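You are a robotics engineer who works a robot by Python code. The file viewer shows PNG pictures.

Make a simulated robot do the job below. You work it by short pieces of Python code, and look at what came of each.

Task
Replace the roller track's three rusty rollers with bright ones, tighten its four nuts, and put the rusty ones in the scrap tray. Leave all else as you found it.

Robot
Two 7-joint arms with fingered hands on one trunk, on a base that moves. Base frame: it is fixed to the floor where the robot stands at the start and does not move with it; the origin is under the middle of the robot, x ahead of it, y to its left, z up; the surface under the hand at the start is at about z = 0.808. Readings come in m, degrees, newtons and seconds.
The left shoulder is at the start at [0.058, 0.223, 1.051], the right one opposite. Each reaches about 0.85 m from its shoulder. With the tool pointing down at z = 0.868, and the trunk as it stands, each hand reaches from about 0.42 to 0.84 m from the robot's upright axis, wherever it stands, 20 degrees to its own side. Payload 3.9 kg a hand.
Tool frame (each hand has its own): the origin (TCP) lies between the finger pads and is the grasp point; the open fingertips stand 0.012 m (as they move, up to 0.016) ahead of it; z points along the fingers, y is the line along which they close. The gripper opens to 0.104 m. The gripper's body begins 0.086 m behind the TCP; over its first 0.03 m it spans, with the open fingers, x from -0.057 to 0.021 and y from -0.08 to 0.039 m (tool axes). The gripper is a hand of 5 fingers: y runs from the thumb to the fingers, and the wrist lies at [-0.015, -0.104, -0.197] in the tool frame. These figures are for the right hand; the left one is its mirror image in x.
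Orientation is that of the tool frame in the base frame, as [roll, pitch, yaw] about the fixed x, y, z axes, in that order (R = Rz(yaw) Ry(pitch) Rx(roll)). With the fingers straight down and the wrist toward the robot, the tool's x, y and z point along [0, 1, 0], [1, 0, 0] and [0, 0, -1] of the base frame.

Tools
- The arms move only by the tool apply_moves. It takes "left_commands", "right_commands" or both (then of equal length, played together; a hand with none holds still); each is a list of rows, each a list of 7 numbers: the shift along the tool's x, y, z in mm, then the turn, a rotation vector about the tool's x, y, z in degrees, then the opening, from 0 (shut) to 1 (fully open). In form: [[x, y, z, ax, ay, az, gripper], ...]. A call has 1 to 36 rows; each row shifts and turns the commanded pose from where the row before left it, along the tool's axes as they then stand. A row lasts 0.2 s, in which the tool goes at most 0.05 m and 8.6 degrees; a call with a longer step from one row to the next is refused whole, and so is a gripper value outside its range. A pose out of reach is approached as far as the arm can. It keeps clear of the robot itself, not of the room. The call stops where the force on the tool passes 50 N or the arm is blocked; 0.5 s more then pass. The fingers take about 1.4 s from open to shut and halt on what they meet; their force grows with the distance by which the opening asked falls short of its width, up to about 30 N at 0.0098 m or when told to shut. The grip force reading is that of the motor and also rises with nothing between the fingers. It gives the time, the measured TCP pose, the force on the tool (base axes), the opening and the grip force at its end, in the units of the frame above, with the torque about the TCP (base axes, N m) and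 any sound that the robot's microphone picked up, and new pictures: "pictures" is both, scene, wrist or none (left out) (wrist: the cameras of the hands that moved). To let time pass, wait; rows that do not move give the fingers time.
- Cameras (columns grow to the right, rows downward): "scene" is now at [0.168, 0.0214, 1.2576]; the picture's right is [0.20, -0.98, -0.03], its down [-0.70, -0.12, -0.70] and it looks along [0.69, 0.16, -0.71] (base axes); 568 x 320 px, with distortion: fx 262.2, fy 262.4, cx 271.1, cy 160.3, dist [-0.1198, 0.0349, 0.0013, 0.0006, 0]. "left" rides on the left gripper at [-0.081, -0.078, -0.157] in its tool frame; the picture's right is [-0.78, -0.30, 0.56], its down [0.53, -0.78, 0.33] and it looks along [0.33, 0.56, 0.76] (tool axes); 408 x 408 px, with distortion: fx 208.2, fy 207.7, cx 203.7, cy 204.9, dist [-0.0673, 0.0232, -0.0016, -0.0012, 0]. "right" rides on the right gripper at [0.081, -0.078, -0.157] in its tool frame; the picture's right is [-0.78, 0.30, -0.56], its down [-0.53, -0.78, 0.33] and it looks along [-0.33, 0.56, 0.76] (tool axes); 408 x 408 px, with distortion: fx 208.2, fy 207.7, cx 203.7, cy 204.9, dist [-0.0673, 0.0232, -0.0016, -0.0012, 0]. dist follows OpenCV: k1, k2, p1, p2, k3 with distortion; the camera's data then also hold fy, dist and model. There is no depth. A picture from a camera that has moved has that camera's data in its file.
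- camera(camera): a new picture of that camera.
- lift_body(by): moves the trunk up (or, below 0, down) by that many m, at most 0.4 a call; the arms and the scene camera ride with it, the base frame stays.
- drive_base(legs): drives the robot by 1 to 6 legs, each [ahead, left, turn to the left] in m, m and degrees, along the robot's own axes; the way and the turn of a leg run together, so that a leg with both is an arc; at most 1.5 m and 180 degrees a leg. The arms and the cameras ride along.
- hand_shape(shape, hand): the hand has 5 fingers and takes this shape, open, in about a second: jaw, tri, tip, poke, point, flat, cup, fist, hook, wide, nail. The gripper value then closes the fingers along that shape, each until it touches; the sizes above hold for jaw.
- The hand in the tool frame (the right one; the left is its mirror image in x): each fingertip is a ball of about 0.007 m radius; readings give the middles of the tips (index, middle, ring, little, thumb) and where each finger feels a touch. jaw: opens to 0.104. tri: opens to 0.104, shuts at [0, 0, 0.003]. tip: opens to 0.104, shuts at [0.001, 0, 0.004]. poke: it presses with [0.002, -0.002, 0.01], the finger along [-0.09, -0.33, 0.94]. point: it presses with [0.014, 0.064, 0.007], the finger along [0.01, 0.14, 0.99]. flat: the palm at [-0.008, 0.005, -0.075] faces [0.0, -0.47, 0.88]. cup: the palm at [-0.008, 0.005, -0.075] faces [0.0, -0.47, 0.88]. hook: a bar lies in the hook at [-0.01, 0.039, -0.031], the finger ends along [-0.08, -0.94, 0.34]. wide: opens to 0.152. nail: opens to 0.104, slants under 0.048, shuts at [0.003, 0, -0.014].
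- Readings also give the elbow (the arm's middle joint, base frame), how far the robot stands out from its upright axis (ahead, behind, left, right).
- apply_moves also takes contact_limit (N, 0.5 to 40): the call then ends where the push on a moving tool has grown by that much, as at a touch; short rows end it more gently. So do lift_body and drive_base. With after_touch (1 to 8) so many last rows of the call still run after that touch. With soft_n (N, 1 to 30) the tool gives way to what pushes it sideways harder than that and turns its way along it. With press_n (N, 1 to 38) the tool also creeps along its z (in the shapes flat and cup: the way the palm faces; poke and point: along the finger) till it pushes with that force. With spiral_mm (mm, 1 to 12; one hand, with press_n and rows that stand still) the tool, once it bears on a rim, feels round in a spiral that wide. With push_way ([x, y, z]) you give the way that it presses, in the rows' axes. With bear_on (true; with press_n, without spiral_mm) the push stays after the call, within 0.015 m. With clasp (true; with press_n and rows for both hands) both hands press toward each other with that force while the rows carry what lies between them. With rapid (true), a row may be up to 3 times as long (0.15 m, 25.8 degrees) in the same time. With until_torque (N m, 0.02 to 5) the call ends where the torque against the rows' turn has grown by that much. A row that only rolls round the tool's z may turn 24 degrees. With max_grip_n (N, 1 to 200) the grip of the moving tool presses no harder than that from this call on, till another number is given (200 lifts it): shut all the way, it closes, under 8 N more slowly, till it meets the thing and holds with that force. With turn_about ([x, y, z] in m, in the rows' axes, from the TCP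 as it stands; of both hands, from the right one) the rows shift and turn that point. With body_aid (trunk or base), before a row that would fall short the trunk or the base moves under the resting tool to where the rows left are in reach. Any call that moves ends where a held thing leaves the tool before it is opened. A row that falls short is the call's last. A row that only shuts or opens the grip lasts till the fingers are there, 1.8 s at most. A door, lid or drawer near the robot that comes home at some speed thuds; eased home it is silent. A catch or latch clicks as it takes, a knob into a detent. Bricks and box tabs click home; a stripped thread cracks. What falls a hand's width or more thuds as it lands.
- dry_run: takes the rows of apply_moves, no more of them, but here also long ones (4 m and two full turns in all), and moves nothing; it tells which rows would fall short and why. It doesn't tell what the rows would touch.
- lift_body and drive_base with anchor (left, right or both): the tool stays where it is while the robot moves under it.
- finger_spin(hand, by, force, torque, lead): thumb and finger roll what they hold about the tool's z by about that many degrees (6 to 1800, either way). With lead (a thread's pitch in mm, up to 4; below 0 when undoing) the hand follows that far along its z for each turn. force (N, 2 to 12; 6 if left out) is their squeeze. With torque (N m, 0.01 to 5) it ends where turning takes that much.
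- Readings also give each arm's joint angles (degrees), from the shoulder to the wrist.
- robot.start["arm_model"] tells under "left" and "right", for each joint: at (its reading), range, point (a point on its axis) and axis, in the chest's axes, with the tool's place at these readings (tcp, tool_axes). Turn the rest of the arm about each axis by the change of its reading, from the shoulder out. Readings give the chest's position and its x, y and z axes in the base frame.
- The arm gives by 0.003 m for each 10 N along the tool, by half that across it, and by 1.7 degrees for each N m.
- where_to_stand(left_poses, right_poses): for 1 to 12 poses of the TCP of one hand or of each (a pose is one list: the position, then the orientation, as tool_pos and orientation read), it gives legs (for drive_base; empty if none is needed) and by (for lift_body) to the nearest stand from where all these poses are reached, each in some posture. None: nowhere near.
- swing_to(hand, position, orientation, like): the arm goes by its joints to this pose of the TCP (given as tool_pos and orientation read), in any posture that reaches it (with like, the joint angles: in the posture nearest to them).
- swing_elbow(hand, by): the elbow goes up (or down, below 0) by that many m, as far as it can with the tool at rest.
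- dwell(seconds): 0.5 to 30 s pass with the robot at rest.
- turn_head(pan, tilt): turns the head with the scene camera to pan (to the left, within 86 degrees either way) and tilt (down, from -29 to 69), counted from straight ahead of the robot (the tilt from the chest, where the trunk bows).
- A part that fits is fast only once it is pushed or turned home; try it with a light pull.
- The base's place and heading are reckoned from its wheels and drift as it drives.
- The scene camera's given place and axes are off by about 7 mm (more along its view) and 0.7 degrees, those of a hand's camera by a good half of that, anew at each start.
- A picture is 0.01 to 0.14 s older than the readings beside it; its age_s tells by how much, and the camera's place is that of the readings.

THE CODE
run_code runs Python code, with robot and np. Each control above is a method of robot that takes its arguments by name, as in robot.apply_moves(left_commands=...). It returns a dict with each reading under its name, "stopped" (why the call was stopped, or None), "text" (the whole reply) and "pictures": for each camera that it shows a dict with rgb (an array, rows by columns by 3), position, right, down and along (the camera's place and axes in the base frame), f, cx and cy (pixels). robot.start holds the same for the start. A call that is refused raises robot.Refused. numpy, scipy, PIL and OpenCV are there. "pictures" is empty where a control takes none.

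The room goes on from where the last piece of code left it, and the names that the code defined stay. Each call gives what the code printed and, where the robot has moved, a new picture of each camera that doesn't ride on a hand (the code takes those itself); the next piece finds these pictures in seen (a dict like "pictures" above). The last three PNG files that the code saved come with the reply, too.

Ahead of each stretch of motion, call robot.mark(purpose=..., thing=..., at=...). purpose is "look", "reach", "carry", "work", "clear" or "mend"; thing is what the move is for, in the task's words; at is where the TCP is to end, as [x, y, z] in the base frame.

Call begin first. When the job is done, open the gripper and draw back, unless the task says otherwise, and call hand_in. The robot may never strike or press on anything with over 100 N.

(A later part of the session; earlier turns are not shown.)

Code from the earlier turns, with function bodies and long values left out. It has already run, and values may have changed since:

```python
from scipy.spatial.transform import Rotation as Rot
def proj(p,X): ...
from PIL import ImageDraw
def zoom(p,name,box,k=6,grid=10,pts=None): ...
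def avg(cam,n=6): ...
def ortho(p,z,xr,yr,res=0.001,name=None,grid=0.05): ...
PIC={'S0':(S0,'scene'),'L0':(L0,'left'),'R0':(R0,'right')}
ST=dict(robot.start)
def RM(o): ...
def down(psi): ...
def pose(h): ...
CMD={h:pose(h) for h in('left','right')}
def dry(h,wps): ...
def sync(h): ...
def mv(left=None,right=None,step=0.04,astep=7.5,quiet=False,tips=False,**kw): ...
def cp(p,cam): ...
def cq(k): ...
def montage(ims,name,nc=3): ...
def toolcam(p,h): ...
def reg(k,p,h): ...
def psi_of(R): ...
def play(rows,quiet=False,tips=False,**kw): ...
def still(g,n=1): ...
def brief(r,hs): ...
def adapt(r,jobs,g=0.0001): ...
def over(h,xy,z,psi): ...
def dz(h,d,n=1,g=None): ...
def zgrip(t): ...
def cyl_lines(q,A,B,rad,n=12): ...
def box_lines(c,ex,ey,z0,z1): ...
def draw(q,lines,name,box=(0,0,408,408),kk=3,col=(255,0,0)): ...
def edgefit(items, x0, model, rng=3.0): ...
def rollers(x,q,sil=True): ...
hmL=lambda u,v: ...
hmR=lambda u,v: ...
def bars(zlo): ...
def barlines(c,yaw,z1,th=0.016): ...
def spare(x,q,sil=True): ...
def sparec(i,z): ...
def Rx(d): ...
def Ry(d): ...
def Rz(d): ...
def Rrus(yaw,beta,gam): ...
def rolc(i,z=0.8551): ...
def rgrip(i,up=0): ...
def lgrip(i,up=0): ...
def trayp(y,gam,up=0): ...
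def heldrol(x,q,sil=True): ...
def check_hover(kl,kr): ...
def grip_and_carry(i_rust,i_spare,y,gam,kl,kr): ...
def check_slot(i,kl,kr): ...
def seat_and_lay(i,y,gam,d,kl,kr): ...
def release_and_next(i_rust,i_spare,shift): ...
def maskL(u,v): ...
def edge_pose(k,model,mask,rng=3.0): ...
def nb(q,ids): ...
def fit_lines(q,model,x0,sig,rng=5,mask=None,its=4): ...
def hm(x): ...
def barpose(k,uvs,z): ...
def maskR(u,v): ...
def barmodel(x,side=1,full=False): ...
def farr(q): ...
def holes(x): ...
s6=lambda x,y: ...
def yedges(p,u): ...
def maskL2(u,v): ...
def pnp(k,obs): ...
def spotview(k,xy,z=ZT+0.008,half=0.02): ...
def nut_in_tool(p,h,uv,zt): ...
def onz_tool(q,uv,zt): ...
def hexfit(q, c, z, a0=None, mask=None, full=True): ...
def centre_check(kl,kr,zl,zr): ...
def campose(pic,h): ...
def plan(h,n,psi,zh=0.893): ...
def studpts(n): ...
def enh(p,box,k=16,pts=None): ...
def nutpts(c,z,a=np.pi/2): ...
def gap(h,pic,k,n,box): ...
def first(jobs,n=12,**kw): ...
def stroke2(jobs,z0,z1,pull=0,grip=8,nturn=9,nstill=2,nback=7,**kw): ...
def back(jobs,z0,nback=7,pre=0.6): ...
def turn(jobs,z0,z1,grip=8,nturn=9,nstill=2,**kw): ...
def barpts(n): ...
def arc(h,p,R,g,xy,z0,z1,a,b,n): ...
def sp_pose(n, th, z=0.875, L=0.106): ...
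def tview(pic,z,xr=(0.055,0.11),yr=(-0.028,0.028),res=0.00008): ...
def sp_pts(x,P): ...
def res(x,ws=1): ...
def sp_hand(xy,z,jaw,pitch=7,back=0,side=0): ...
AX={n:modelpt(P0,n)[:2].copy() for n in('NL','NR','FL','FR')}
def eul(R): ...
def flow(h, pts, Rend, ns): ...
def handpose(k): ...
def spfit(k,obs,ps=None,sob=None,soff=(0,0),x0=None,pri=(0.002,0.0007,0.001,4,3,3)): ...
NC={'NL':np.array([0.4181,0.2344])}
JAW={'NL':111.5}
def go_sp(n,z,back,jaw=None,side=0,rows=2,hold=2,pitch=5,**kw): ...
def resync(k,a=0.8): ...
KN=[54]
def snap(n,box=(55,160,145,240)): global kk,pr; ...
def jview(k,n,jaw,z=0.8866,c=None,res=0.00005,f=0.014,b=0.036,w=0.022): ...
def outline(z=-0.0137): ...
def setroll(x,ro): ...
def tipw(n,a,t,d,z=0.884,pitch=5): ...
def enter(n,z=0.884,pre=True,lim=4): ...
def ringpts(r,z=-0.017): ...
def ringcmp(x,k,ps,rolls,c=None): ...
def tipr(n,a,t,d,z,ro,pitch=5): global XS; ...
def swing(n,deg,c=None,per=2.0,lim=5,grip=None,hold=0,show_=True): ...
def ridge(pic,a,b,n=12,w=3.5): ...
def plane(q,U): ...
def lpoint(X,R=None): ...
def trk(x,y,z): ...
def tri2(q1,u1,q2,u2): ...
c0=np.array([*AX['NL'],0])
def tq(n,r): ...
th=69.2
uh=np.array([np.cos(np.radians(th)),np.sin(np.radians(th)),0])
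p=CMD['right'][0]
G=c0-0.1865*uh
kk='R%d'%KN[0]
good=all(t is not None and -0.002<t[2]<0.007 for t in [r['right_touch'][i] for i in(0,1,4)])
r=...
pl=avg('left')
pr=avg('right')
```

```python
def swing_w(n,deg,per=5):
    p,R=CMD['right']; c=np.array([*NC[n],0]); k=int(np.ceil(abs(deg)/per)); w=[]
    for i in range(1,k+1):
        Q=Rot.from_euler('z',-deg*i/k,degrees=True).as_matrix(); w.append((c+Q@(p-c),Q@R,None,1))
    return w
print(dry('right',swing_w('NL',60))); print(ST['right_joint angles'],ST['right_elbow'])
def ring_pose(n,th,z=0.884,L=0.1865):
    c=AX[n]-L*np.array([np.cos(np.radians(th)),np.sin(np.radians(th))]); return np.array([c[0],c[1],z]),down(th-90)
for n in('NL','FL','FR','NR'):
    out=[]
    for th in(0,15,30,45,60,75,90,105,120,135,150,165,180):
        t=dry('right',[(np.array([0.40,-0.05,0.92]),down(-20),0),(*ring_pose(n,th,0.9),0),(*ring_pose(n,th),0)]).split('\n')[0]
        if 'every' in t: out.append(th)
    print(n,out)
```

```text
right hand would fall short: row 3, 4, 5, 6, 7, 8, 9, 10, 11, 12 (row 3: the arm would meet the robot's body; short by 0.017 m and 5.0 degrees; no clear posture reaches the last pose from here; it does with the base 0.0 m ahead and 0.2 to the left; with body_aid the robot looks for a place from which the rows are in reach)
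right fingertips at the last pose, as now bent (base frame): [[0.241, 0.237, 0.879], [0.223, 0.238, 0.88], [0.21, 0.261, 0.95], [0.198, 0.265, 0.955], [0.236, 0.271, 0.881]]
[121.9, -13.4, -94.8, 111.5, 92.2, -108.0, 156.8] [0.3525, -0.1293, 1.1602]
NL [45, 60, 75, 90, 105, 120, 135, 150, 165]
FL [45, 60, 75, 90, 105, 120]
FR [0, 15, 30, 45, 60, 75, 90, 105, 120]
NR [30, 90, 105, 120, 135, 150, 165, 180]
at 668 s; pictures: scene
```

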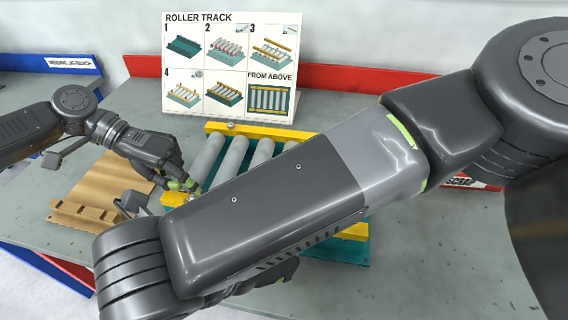

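```python
robot.mark(purpose='work',thing='spanner',at=[0.317,0.079,0.885])
r=swing('NL',-2.0,lim=None,grip=30,hold=3)
r=mv(left=[(pose('left')[0]+[0,0.002,0.014],None,None,2)],quiet=True) if sync('left') is None else None
p,R=CMD['right']
r=mv(right=[(p+[0,0,0.001],R@Rot.from_euler('y',8,degrees=True).as_matrix(),None,3),(p+[0,0,0.001],None,None,4)],quiet=True); brief(r,('left','right')); print(r['right_fingertips'])
pl=avg('left'); reg('L51',pl,'left'); pr=avg('right')
montage([zoom(pr,None,(140,190,260,310),6),zoom(pl,None,(190,60,280,220),5)],'a.png',2)
```

```text
t 669 
  r pos [0.3176, 0.0806, 0.8844] F [0.06, 0.11, 0.09] T [0.02, 0.02, 0.13] w 0.0159 gf 30.1 touch [[0.0063, 0.0108, 0.004], [-0.0086, 0.0131, 0.0037], [0.0001, -0.012, 0.0034]]
F [1.6 1.7 0.3] torque on nut 0.20 handle dir 56.6
t 673 
  l pos [0.4437, 0.2877, 0.8844] F [-0.16, -0.06, 0.1] T [-0.03, -0.04, 0.01] w 0.0960 gf 0.1 touch []
  r pos [0.3184, 0.0794, 0.8847] F [-0.12, -0.2, 0.08] T [0.02, -0.02, 0.11] w 0.0146 gf 29.9 touch [[0.0082, 0.01, 0.0036], [-0.008, 0.0124, 0.0038], [0.0002, -0.0122, 0.0023]]
[[0.0087, 0.0131, 0.0041], [-0.0087, 0.017, 0.0043], [-0.0246, -0.0044, -0.0657], [-0.0367, -0.0059, -0.0704], [-0.0001, -0.0182, 0.0032]]
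at 673 s; pictures: scene, a.png
```

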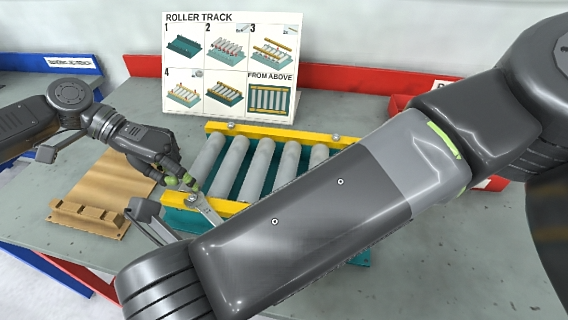

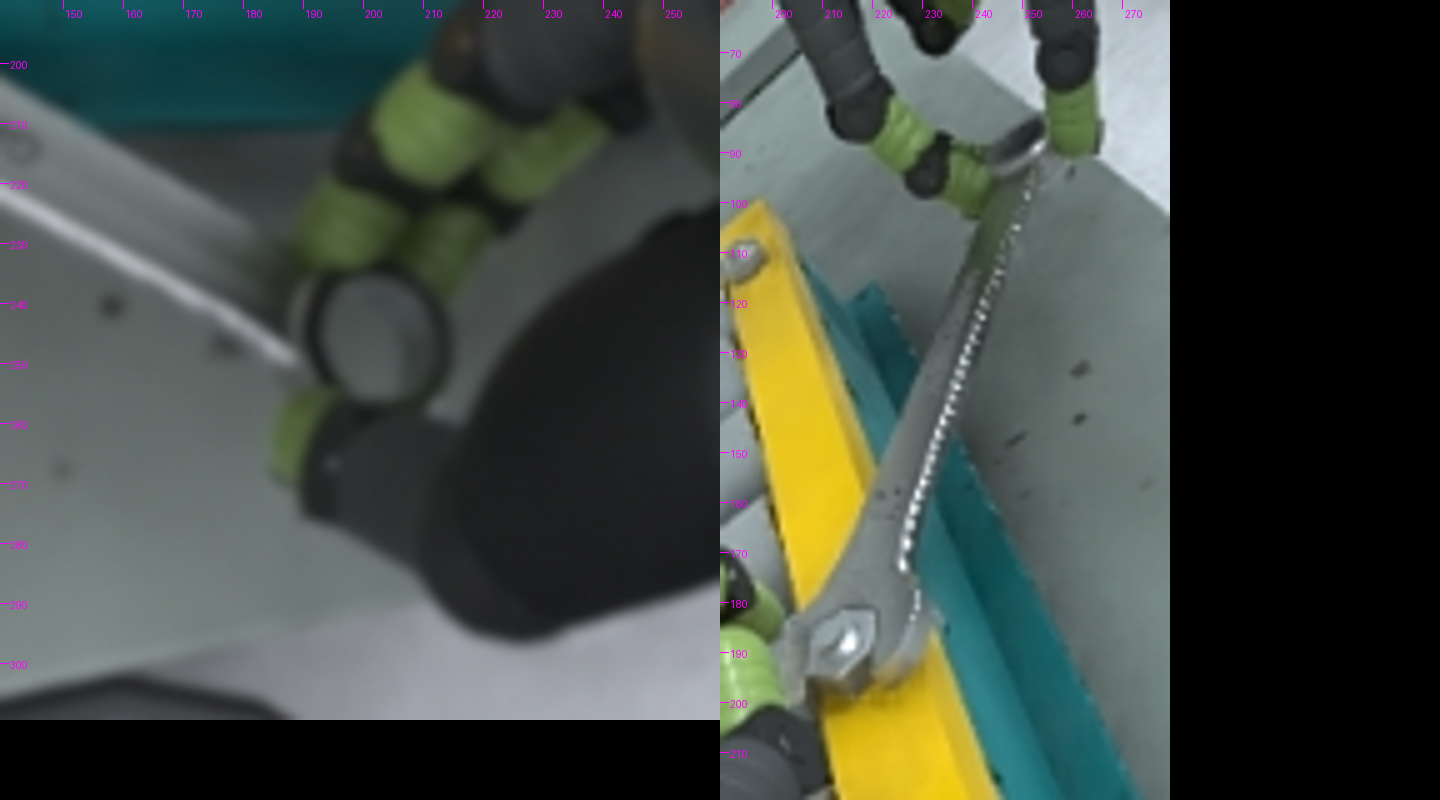

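```python
p,R=CMD['right']; d=pose('right')[0][:2]-NC['NL']; th=np.degrees(np.arctan2(-d[1],-d[0])); psi=psi_of(R@Rot.from_euler('y',-8,degrees=True).as_matrix()); print(th,psi)
uj=np.array([np.cos(np.radians(th+15)),np.sin(np.radians(th+15)),0])
robot.mark(purpose='work',thing='near-left nut',at=[float(v) for v in p-0.024*uj])
r=mv(right=[(p+[0,0,0.001],down(psi+1.5),None,2),(p-0.024*uj+[0,0,0.003],None,None,4)],contact_limit=8,max_grip_n=18,quiet=True); brief(r,('right',)); print(r['right_contact_force'])
pl=avg('left'); reg('L52',pl,'left'); ps=avg('scene')
def topview(q,n,z=0.886,half=0.045,res=0.00012,c=None):
    c=AX[n] if c is None else c
    return ortho(q,z,(c[0]-half,c[0]+half),(c[1]-half-0.015,c[1]+half-0.015),res,None,0.01)
montage([topview(cq('L52'),'NL'),topview(cp(ps,'scene'),'NL')],'a.png',2)
```

```text
57.05121375467716 -33.800000000000004
t 675 
  r pos [0.3105, 0.0579, 0.887] F None T [0.01, -0.04, 0.0] w 0.0165 gf 17.3 touch [[0.0092, 0.0103, 0.0038], [-0.0082, 0.0107, 0.0048], [0.002, -0.0124, 0.0035]]
[-0.8, -0.9, -0.7]
at 675 s; pictures: scene, a.png
```

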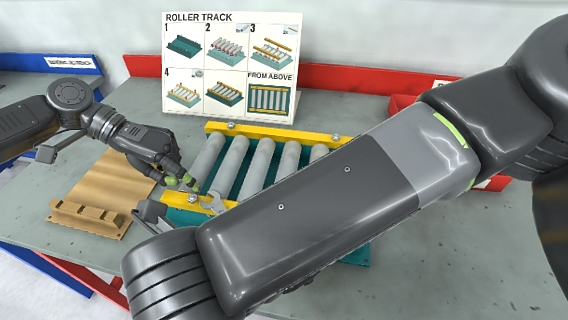

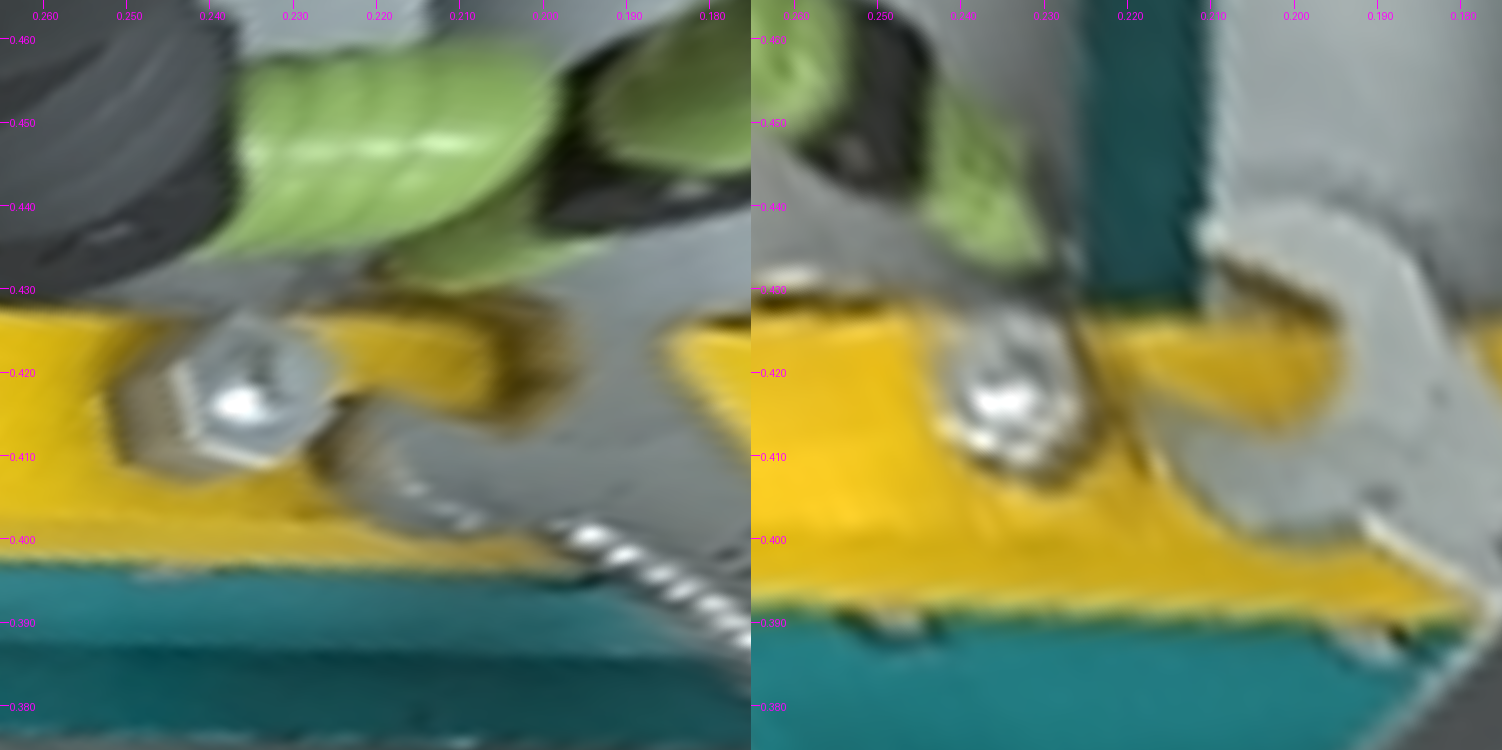

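```python
CMD['right']=(CMD['right'][0]+0.6*(pose('right')[0]-CMD['right'][0]),CMD['right'][1])
RG={}
def set_rg(H,jaw,p=None,R=None):
    p=CMD['right'][0] if p is None else p; R=CMD['right'][1] if R is None else R
    RG['HT']=R.T@np.array([H[0]-p[0],H[1]-p[1],0]); RG['d']=(jaw-105-psi_of(R)+180)%360-180; print(RG)
def rg_hand(H,jaw,z=0.892):
    R=down(jaw-105-RG['d']); p=np.array([H[0],H[1],0])-R@RG['HT']; p[2]=z; return p,R
def U(a): return np.array([np.cos(np.radians(a)),np.sin(np.radians(a))])
set_rg((0.4225,0.203),67.3)
w=[]
for jaw,H in((72,(0.4225,0.203)),(90,(0.424,0.205)),(110,(0.428,0.209)),(125,(0.4325,0.213)),(133,AX['NL']-0.025*U(133))):
    w.append((*rg_hand(H,jaw),None,2 if jaw in(72,133) else 4))
print(dry('right',w).split('\n')[0])
r=mv(right=w+[(w[-1][0],None,None,2)],quiet=True); brief(r,('right',))
pl=avg('left'); reg('L53',pl,'left'); ps=avg('scene')
montage([topview(cq('L53'),'NL'),topview(cp(ps,'scene'),'NL')],'a.png',2)
```

```text
{'HT': array([0.1831, 0.0176, 0.    ]), 'd': np.float64(-5.400000000000006)}
every row is in reach
t 679 
  r pos [0.5241, 0.0545, 0.8923] F [0.38, 0.04, -0.77] T [-0.01, 0.03, -0.02] w 0.0166 gf 18.1 touch [[0.009, 0.0116, 0.0035], [-0.0096, 0.0116, 0.0034], [0.0002, -0.0121, 0.0028]]
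at 679 s; pictures: scene, a.png
```

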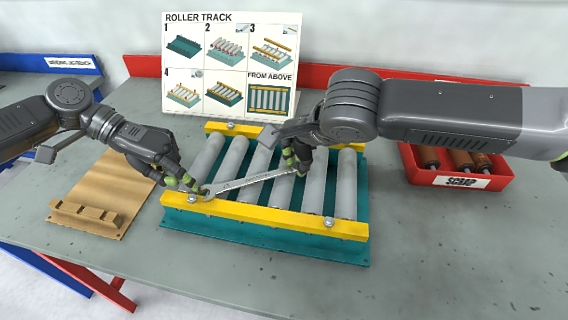

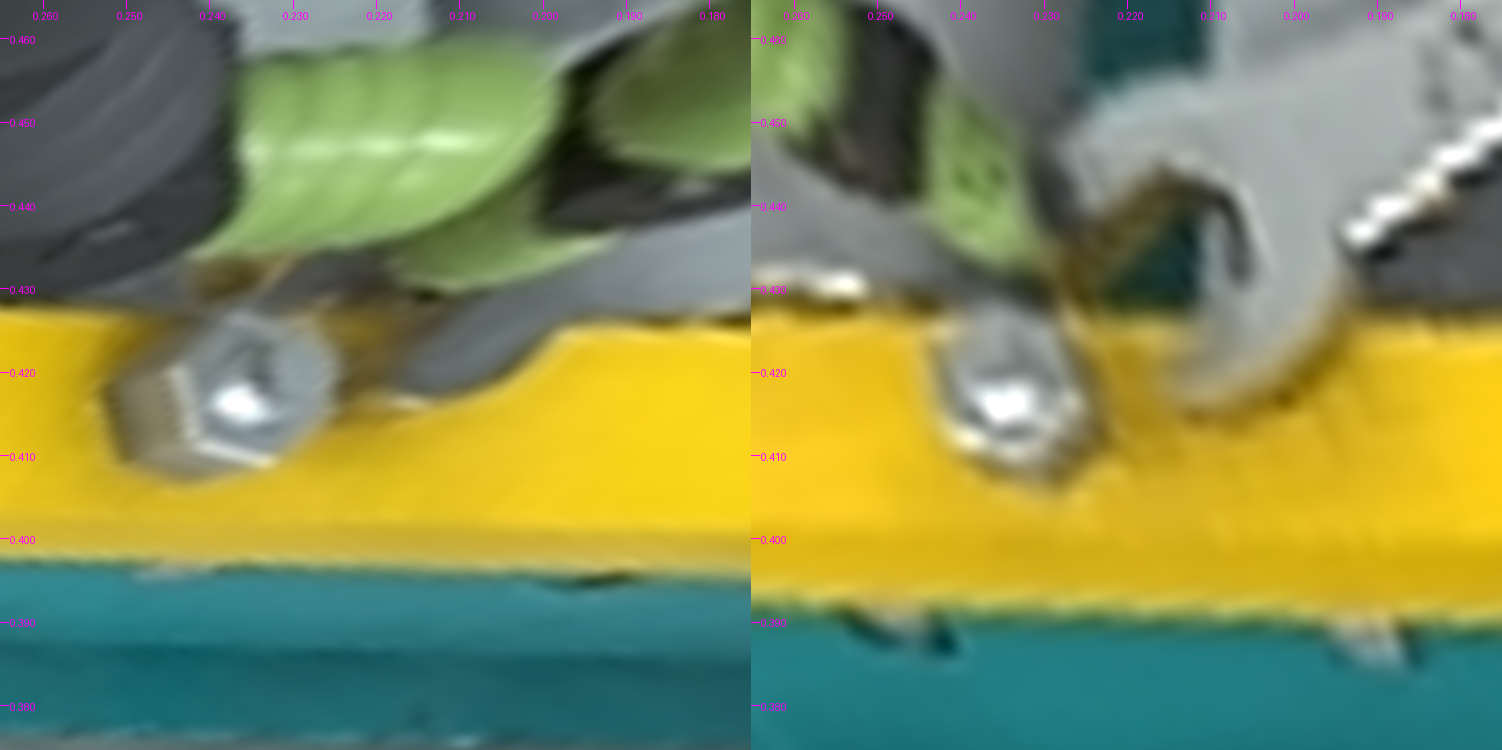

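```python
JAW['NL']=133; NC['NL']=AX['NL'].copy()
set_rg(np.array([0.4282,0.2214])-0.0133*U(133),133)
def rg_tip(n,a,t,d,z=0.892):
    j=JAW[n]; T=NC[n]+U(j)*a/1000+U(j+90)*t/1000; return rg_hand(T-0.0133*U(j+d),j+d,z)
robot.mark(purpose='work',thing='near-left nut',at=[float(v) for v in rg_tip('NL',13,0,0)[0]])
r=mv(left=[(CMD['left'][0]+[0.03,0.0,0.075],None,None,3),(CMD['left'][0]+[0.03,0.0,0.075],None,None,2)],right=[(*rg_tip('NL',-9.5,0,0),None,3)],quiet=True); brief(r,('right',))
pl=avg('left'); reg('L54',pl,'left'); ps=avg('scene'); PIC['S9']=(ps,'scene')
montage([jview('L54','NL',133,z=0.886,res=0.00007,f=0.014,b=0.04,w=0.025),jview('S9','NL',133,z=0.886,res=0.00007,f=0.014,b=0.04,w=0.025)],'a.png',2)
```

```text
{'HT': array([0.1785, 0.0152, 0.    ]), 'd': np.float64(-5.400000000000006)}
t 681 
  r pos [0.5213, 0.0613, 0.8932] F [2.07, -2.58, -0.27] T [-0.01, 0.0, -0.09] w 0.0167 gf 18.1 touch [[0.0087, 0.011, 0.0046], [-0.0094, 0.0108, 0.004], [-0.0009, -0.0118, 0.0031]]
at 681 s; pictures: scene, a.png
```

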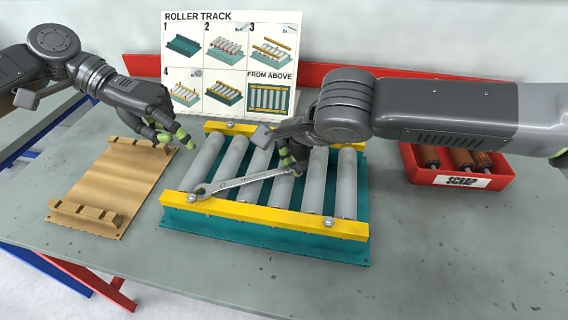

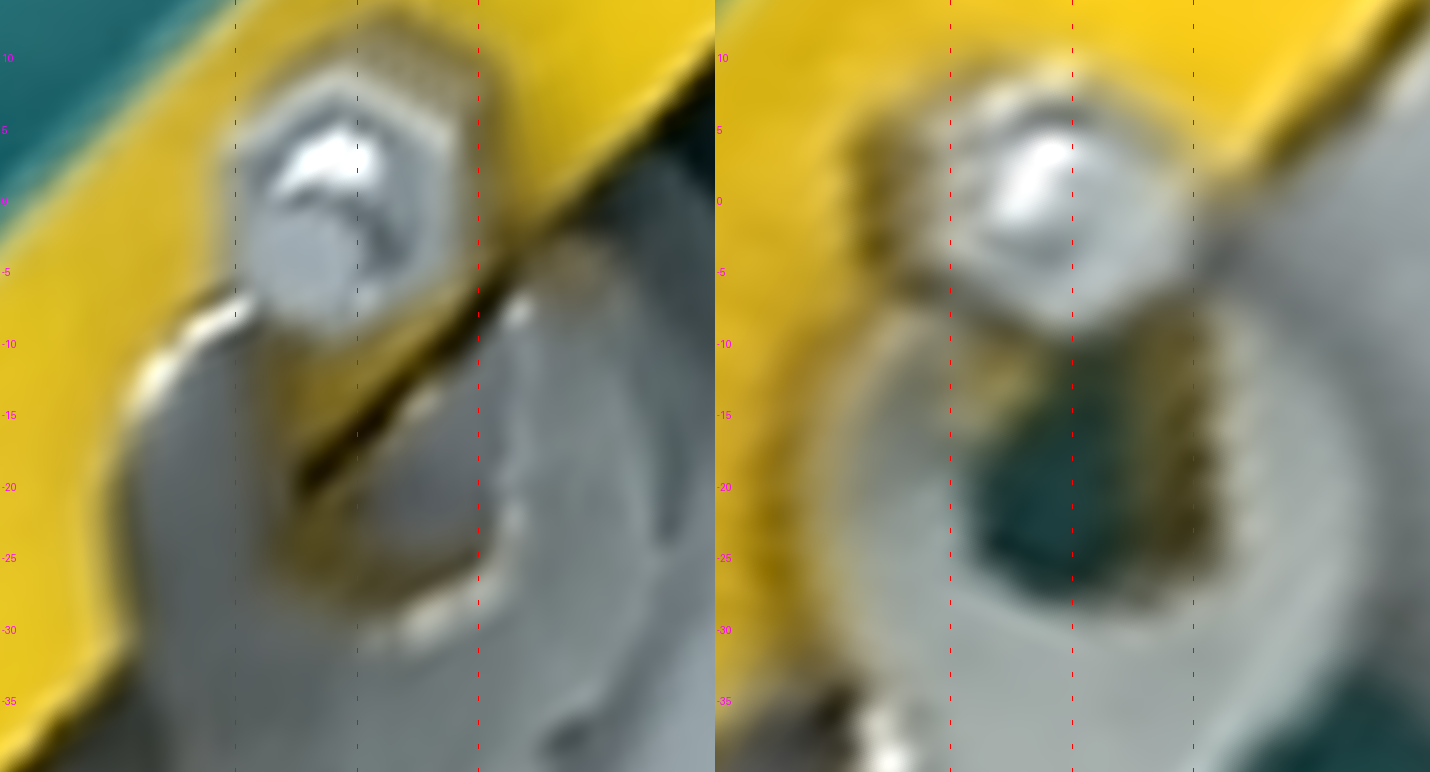

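```python
CMD['right']=(CMD['right'][0]+0.5*(pose('right')[0]-CMD['right'][0]),CMD['right'][1])
set_rg(NC['NL']+U(133)*(-0.0062)+U(223)*(-0.0026)-0.0133*U(133),133)
r=mv(right=[(*rg_tip('NL',-9,0.5,2),None,1),(*rg_tip('NL',-8,0.5,5),None,1),(*rg_tip('NL',-5.5,0,5),None,1)],quiet=True)
def wiggle(n,seq,press=2.5,a=-5.5):
    way=CMD['right'][1].T@np.array([*U(JAW[n]),0])
    w=[(*rg_tip(n,a,t,d),None,k) for t,d,k in seq]
    r=mv(right=w+[(w[-1][0],None,None,2)],press_n=press,push_way=[float(v) for v in way],quiet=True); brief(r,('right',))
    T=pose('right')[0]+pose('right')[1]@RG['HT']; e=T[:2]+0.0133*U(JAW[n])-NC[n]; print('tips a,t',(e@U(JAW[n])*1000).round(1),(e@U(JAW[n]+90)*1000).round(1)); return r
r=wiggle('NL',((3,3,3),(3,0,2),(0,-2,3),(0,0,2)))
pl=avg('left'); reg('L55',pl,'left'); ps=avg('scene'); PIC['S9']=(ps,'scene')
montage([jview('L55','NL',133,z=0.886,res=0.00007,f=0.02,b=0.035,w=0.025),jview('S9','NL',133,z=0.886,res=0.00007,f=0.02,b=0.035,w=0.025)],'a.png',2)
```

```text
{'HT': array([0.1822, 0.017 , 0.    ]), 'd': np.float64(-5.400000000000006)}
t 684 
  r pos [0.5207, 0.0602, 0.8904] F [2.08, -2.8, -0.59] T [0.01, -0.01, -0.08] w 0.0166 gf 18.2 touch [[0.0093, 0.0105, 0.0038], [-0.0086, 0.0126, 0.0038], [0.0002, -0.0125, 0.0033]]
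tips a,t -6.6 -1.0
at 684 s; pictures: scene, a.png
```

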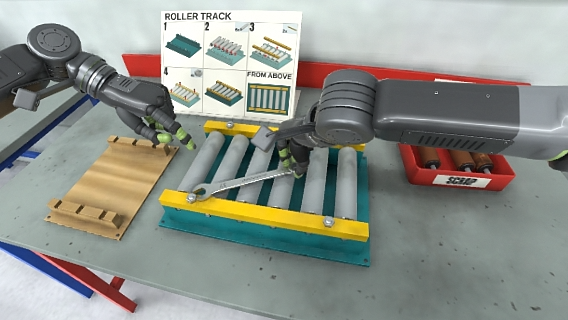

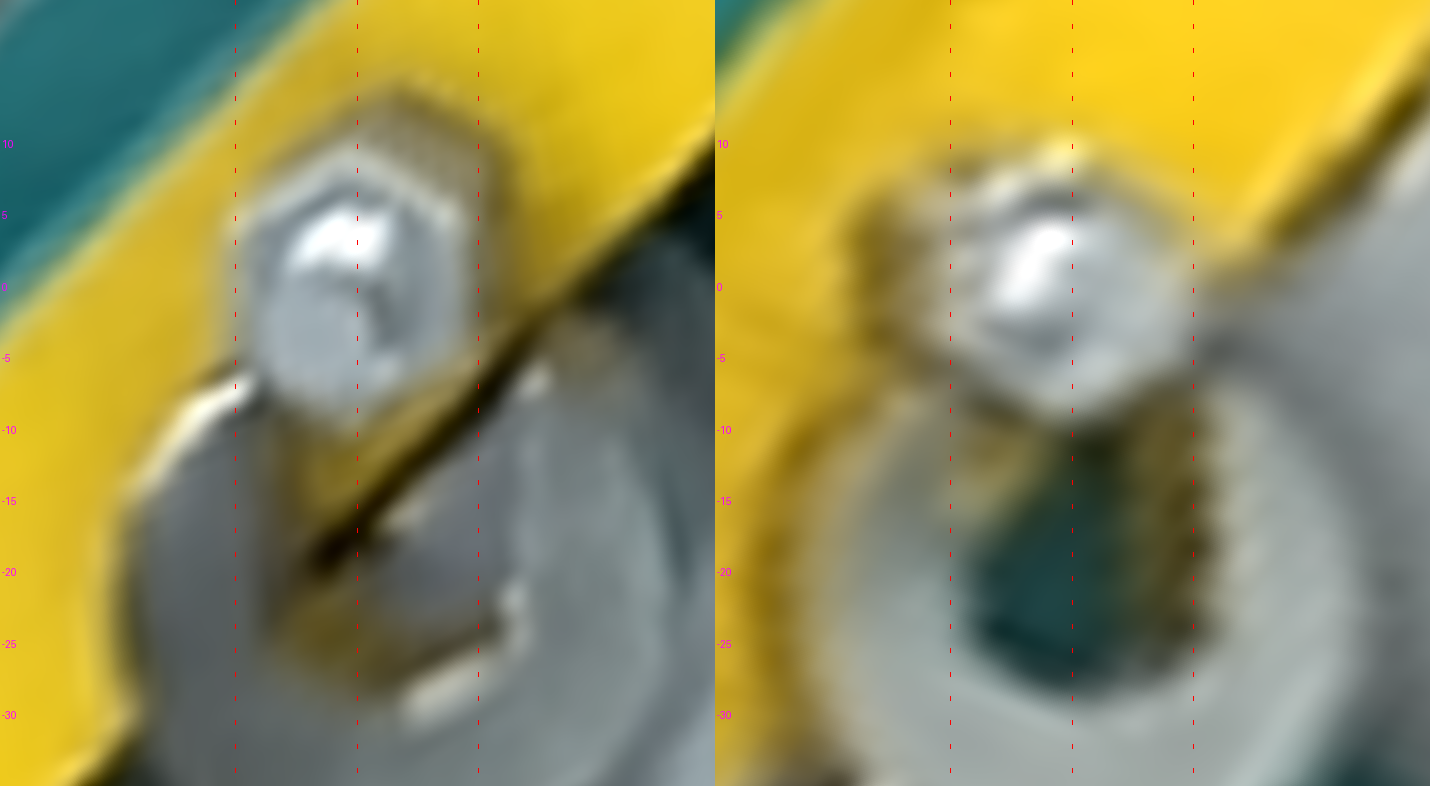

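```python
def rg_tip(n,a,t,d,z=0.892,ro=0):
    j=JAW[n]; T=NC[n]+U(j)*a/1000+U(j+90)*t/1000; p,R=rg_hand(T-0.0133*U(j+d),j+d,z)
    if ro:
        ax=np.array([*U(j+d-15),0]); Q=Rot.from_rotvec(-np.radians(ro)*ax).as_matrix(); c=p+R@[0,0,0.0035]; p=c+Q@(p-c); R=Q@R
    return p,R
print(rg_tip('NL',0,0,0,ro=6)[1][2,1])
r=mv(right=[(*rg_tip('NL',-9.5,0,0,0.889,3),None,1),(*rg_tip('NL',-10,2,0,0.888,6),None,2),(*rg_tip('NL',-6,2,2,0.888,6),None,2)],contact_limit=3,quiet=True); brief(r,('right',)); print(r['right_contact_force'])
pl=avg('left'); reg('L56',pl,'left'); ps=avg('scene'); PIC['S9']=(ps,'scene')
montage([jview('L56','NL',133,z=0.886,res=0.00007,f=0.02,b=0.035,w=0.025),jview('S9','NL',133,z=0.886,res=0.00007,f=0.02,b=0.035,w=0.025)],'a.png',2)
```

```text
0.10406456224768611
t 686 
  r pos [0.5227, 0.0618, 0.8896] F None T [0.0, 0.01, -0.07] w 0.0166 gf 18.1 touch [[0.0097, 0.0113, 0.0037], [-0.0093, 0.0124, 0.0042], [0.0002, -0.0116, 0.0032]]
[1.4, -1.2, -0.7]
at 686 s; pictures: scene, a.png
```

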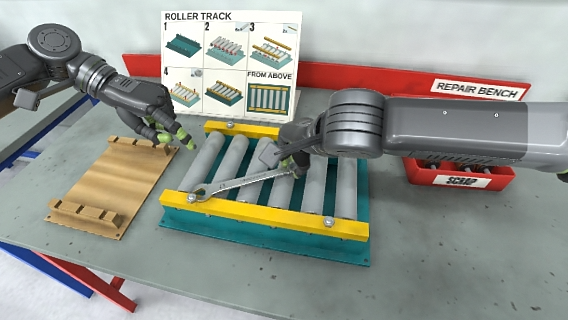

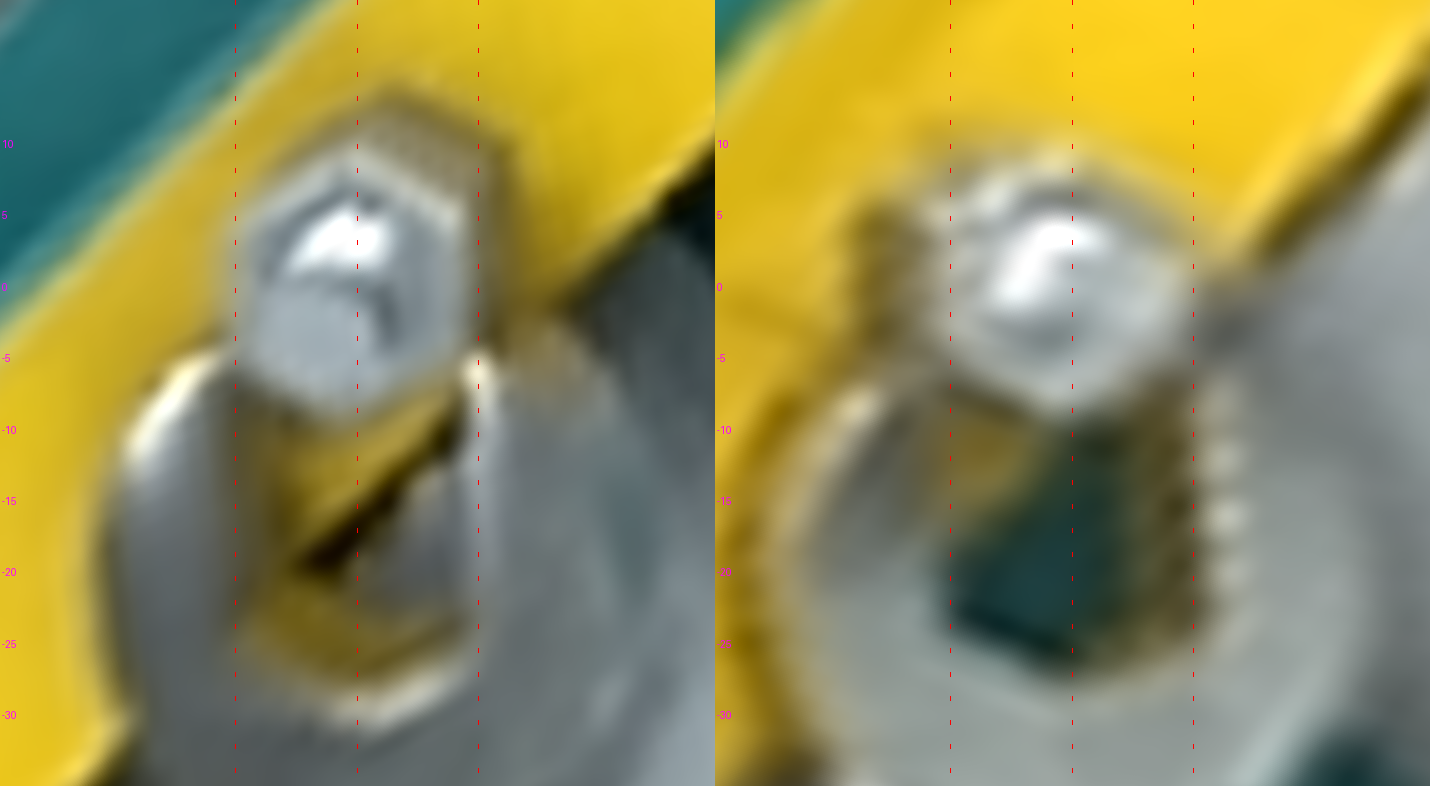

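```python
def wiggle(n,seq,press=2.5,a=-6,z=0.888):
    way=CMD['right'][1].T@np.array([*U(JAW[n]),0])
    w=[(*rg_tip(n,a,t,d,z,ro),None,k) for t,d,ro,k in seq]
    r=mv(right=w+[(w[-1][0],None,None,2)],press_n=press,push_way=[float(v) for v in way],quiet=True); brief(r,('right',))
    T=pose('right')[0]+pose('right')[1]@RG['HT']; e=T[:2]+0.0133*U(JAW[n])-NC[n]; print('tips a,t',(e@U(JAW[n])*1000).round(1),(e@U(JAW[n]+90)*1000).round(1)); return r
r=wiggle('NL',((4,3,3,2),(4,0,1,2),(1,-2,1,2),(2,0,1,2)),press=3)
pl=avg('left'); reg('L57',pl,'left'); ps=avg('scene'); PIC['S9']=(ps,'scene')
montage([jview('L57','NL',133,z=0.886,res=0.00007,f=0.02,b=0.035,w=0.025),jview('S9','NL',133,z=0.886,res=0.00007,f=0.02,b=0.035,w=0.025)],'a.png',2)
```

```text
t 688 
  r pos [0.5106, 0.0656, 0.8888] F [0.24, -0.73, -0.24] T [0.01, 0.02, -0.05] w 0.0166 gf 18.1 touch [[0.0093, 0.0112, 0.0039], [-0.0088, 0.0116, 0.0039], [0.0002, -0.0119, 0.0022]]
tips a,t 4.2 2.4
at 688 s; pictures: scene, a.png
```

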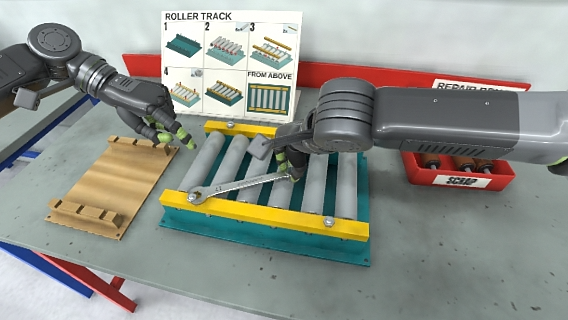

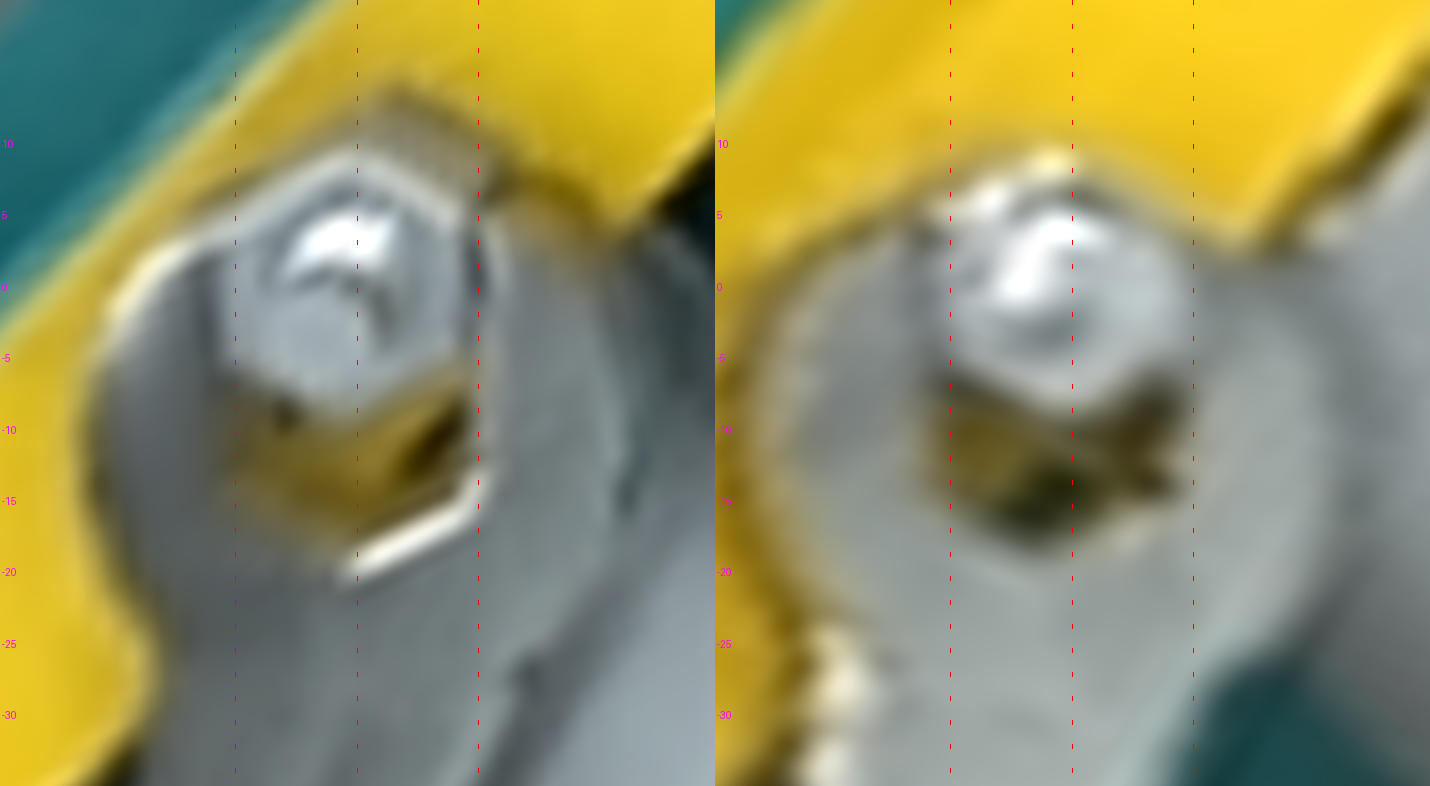

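```python
p,R=CMD['right']; R=down(psi_of(R))
r=mv(right=[(np.array([*(p[:2]+0.0105*U(133)),0.892]),R,None,3)],contact_limit=4,quiet=True); brief(r,('right',)); print(r['right_contact_force'])
NC['NL']=AX['NL'].copy(); LOG=[]
for i,dg in enumerate((12,10,10,8,6)):
    r=swing('NL',dg,lim=None,hold=3,per=2.5,grip=18); t,a,F=tq('NL',r); print('>>> torque %.2f at %.1f'%(t,a)); LOG.append((a,t))
    if r['stopped'] or t>2.2 or abs(F[2])>3.5 or (i and t<LOG[-2][1]): break
pl=avg('left'); reg('L58',pl,'left'); pr=avg('right')
montage([topview(cq('L58'),'NL'),zoom(pr,None,(140,190,260,310),6)],'a.png',2)
```

```text
t 690 stopped in row 3 (right hand): the force on the tool changed by as much as was asked; the commanded pose now lies on the row's line, as far along as the tool got
  r pos [0.5044, 0.071, 0.8917] F None T [0.01, -0.02, -0.05] w 0.0166 gf 18.1 touch [[0.0095, 0.0105, 0.0037], [-0.0095, 0.0117, 0.0045], [-0.0003, -0.0118, 0.0032]]
[2.2, -1.7, 0.2]
t 691 
  r pos [0.4702, 0.0584, 0.8921] F [4.83, 2.02, -1.25] T [0.02, -0.08, 0.0] w 0.0171 gf 17.7 touch [[0.0075, 0.0116, 0.0042], [-0.009, 0.0129, 0.0045], [-0.0001, -0.0112, 0.0015]]
F [ 4.8  2.7 -1.7] torque on nut 0.98 handle dir 105.9
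>>> torque 0.96 at 105.9
t 693 
  r pos [0.4397, 0.0515, 0.8933] F [6.44, -0.05, -0.88] T [0.03, -0.13, -0.01] w 0.0171 gf 18.1 touch [[0.0079, 0.0122, 0.0036], [-0.0099, 0.0128, 0.004], [-0.0014, -0.0101, 0.0024]]
F [ 6.7 -1.2 -0.8] torque on nut 1.20 handle dir 96.2
>>> torque 1.17 at 96.2
t 694 
  r pos [0.4083, 0.0511, 0.8919] F [8.07, -0.88, -0.66] T [-0.03, -0.11, -0.04] w 0.0174 gf 18.6 touch [[0.0083, 0.0129, 0.004], [-0.008, 0.0133, 0.0033], [-0.0011, -0.01, 0.0021]]
F [ 7.6 -1.8 -0.6] torque on nut 1.38 handle dir 86.5
>>> torque 1.46 at 86.5
t 696 
  r pos [0.3809, 0.0543, 0.8917] F [8.09, -1.34, -0.16] T [-0.01, -0.13, -0.02] w 0.0174 gf 18.1 touch [[0.0075, 0.0129, 0.0042], [-0.0079, 0.0137, 0.0038], [-0.0011, -0.0097, 0.0016]]
F [ 7.6 -0.6  0.5] torque on nut 1.38 handle dir 77.9
>>> torque 1.50 at 77.9
t 697 
  r pos [0.364, 0.0583, 0.8909] F [9.76, -3.26, -0.41] T [-0.04, -0.11, -0.04] w 0.0174 gf 17.9 touch [[0.0086, 0.0129, 0.004], [-0.008, 0.0137, 0.0033], [-0.0003, -0.0099, 0.0021]]
F [ 8.7 -3.5 -1.5] torque on nut 1.69 handle dir 72.5
>>> torque 1.87 at 72.5
at 697 s; pictures: scene, a.png
```

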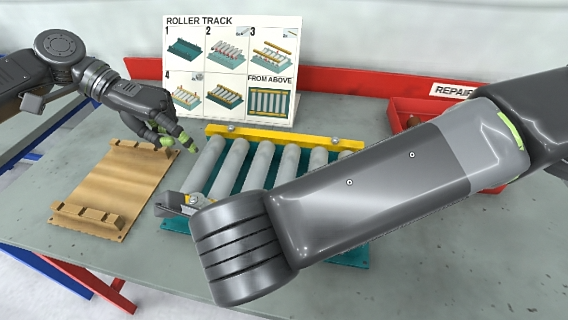

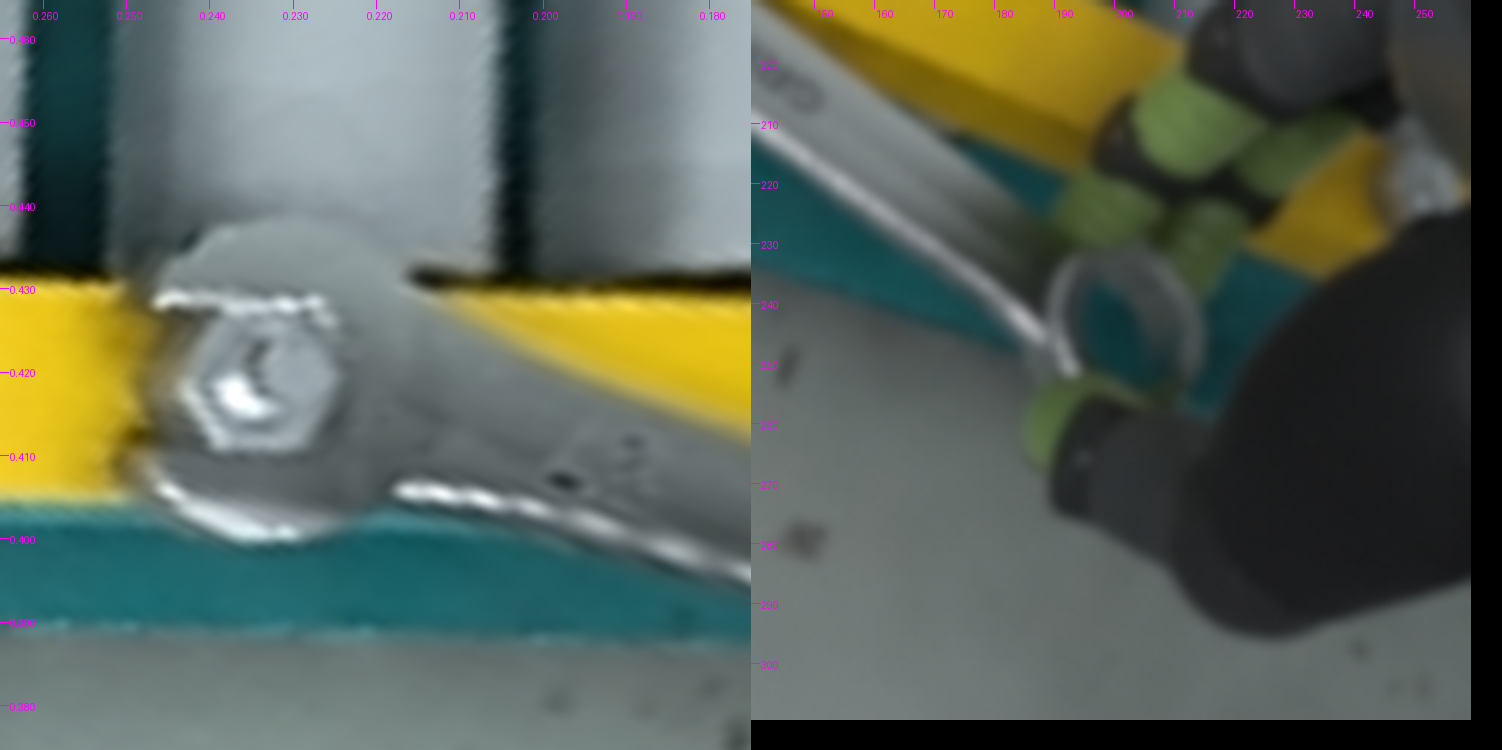

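```python
for i,dg in enumerate((11,11)):
    r=swing('NL',dg,lim=None,hold=3,per=2.75,grip=20); t,a,F=tq('NL',r); print('>>> torque %.2f at %.1f'%(t,a)); LOG.append((a,t))
    for ln in r['text'].split('\n'):
        if 'short' in ln: print(ln)
    if r['stopped'] or t>2.25 or abs(F[2])>3.5 or t<LOG[-2][1]-0.2: break
pl=avg('left'); reg('L59',pl,'left'); pr=avg('right')
montage([topview(cq('L59'),'NL'),zoom(pr,None,(140,190,260,310),6)],'a.png',2)
```

```text
t 698 
  r pos [0.3323, 0.0728, 0.8923] F [10.72, -3.69, -0.78] T [-0.04, -0.12, 0.07] w 0.0175 gf 20.7 touch [[0.0076, 0.0137, 0.0042], [-0.0103, 0.014, 0.0043], [-0.0008, -0.0099, 0.002]]
F [10.1 -5.2 -0.6] torque on nut 2.16 handle dir 61.7
>>> torque 2.13 at 61.7
t 700 
  r pos [0.3027, 0.0909, 0.8915] F [11.73, -6.39, -0.4] T [-0.09, -0.09, -0.06] w 0.0168 gf 20.4 touch [[0.0093, 0.0139, 0.0047], [-0.0082, 0.0151, 0.0041], [0.0001, -0.0089, 0.0013]]
F [10.5 -6.8 -0.9] torque on nut 2.25 handle dir 51.0
>>> torque 2.38 at 51.0
at 700 s; pictures: scene, a.png
```

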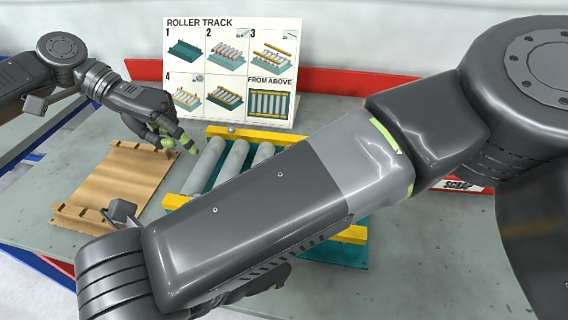

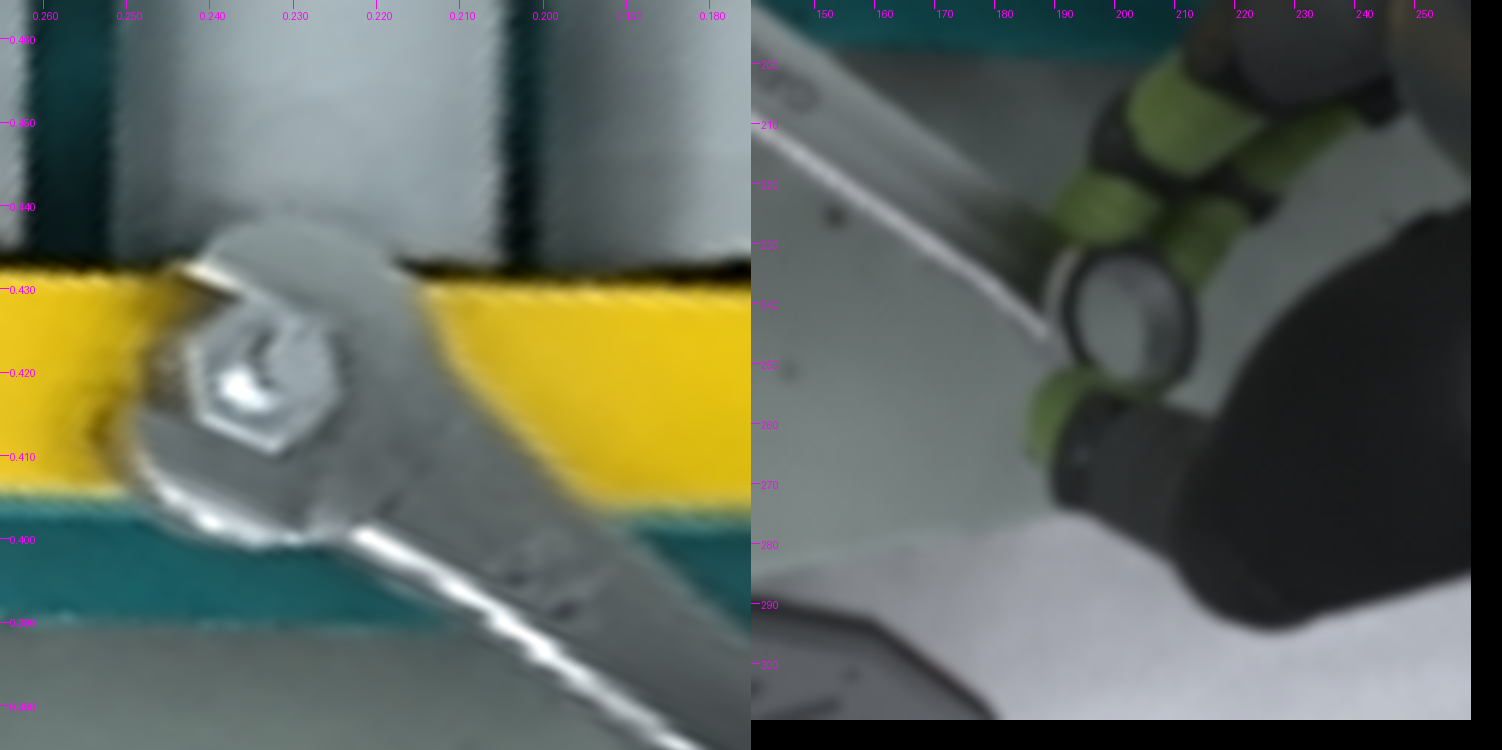

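```python
ims=[]
for k,n,a in(('R49','NR',0),('R42','FR',0),('L43','FL',28)):
    x,m=hexfit(cq(k),AX[n],0.8862,np.radians(a)); print(k,n,x[:2],np.degrees(x[2]))
for k in list(PIC)[-32:]:
    for n in('NR','FR','FL'):
        q=cq(k); X=np.array([*AX[n],0.886]); dd=X-q['position']; uv=proj(q,[X])[0]
        if PIC[k][1]!='scene' and dd@q['along']>0.08 and np.linalg.norm(dd)<0.34 and (uv>12).all() and (uv<396).all():
            im=ortho(q,0.8862,(AX[n][0]-0.015,AX[n][0]+0.015),(AX[n][1]-0.015,AX[n][1]+0.015),0.00015,None,0); ImageDraw.Draw(im).text((3,3),k+n,fill=(255,0,0)); ims.append(im)
montage(ims[:45],'a.png',9)
```

```text
n 33 med 1.1
R49 NR [ 0.4147 -0.0135] 8.408133427588279
n 26 med 1.22
R42 FR [ 0.6329 -0.0205] 4.7876742817924365
n 29 med 1.07
L43 FL [0.64   0.2298] 18.330032556856505
at 700 s; pictures: a.png
```

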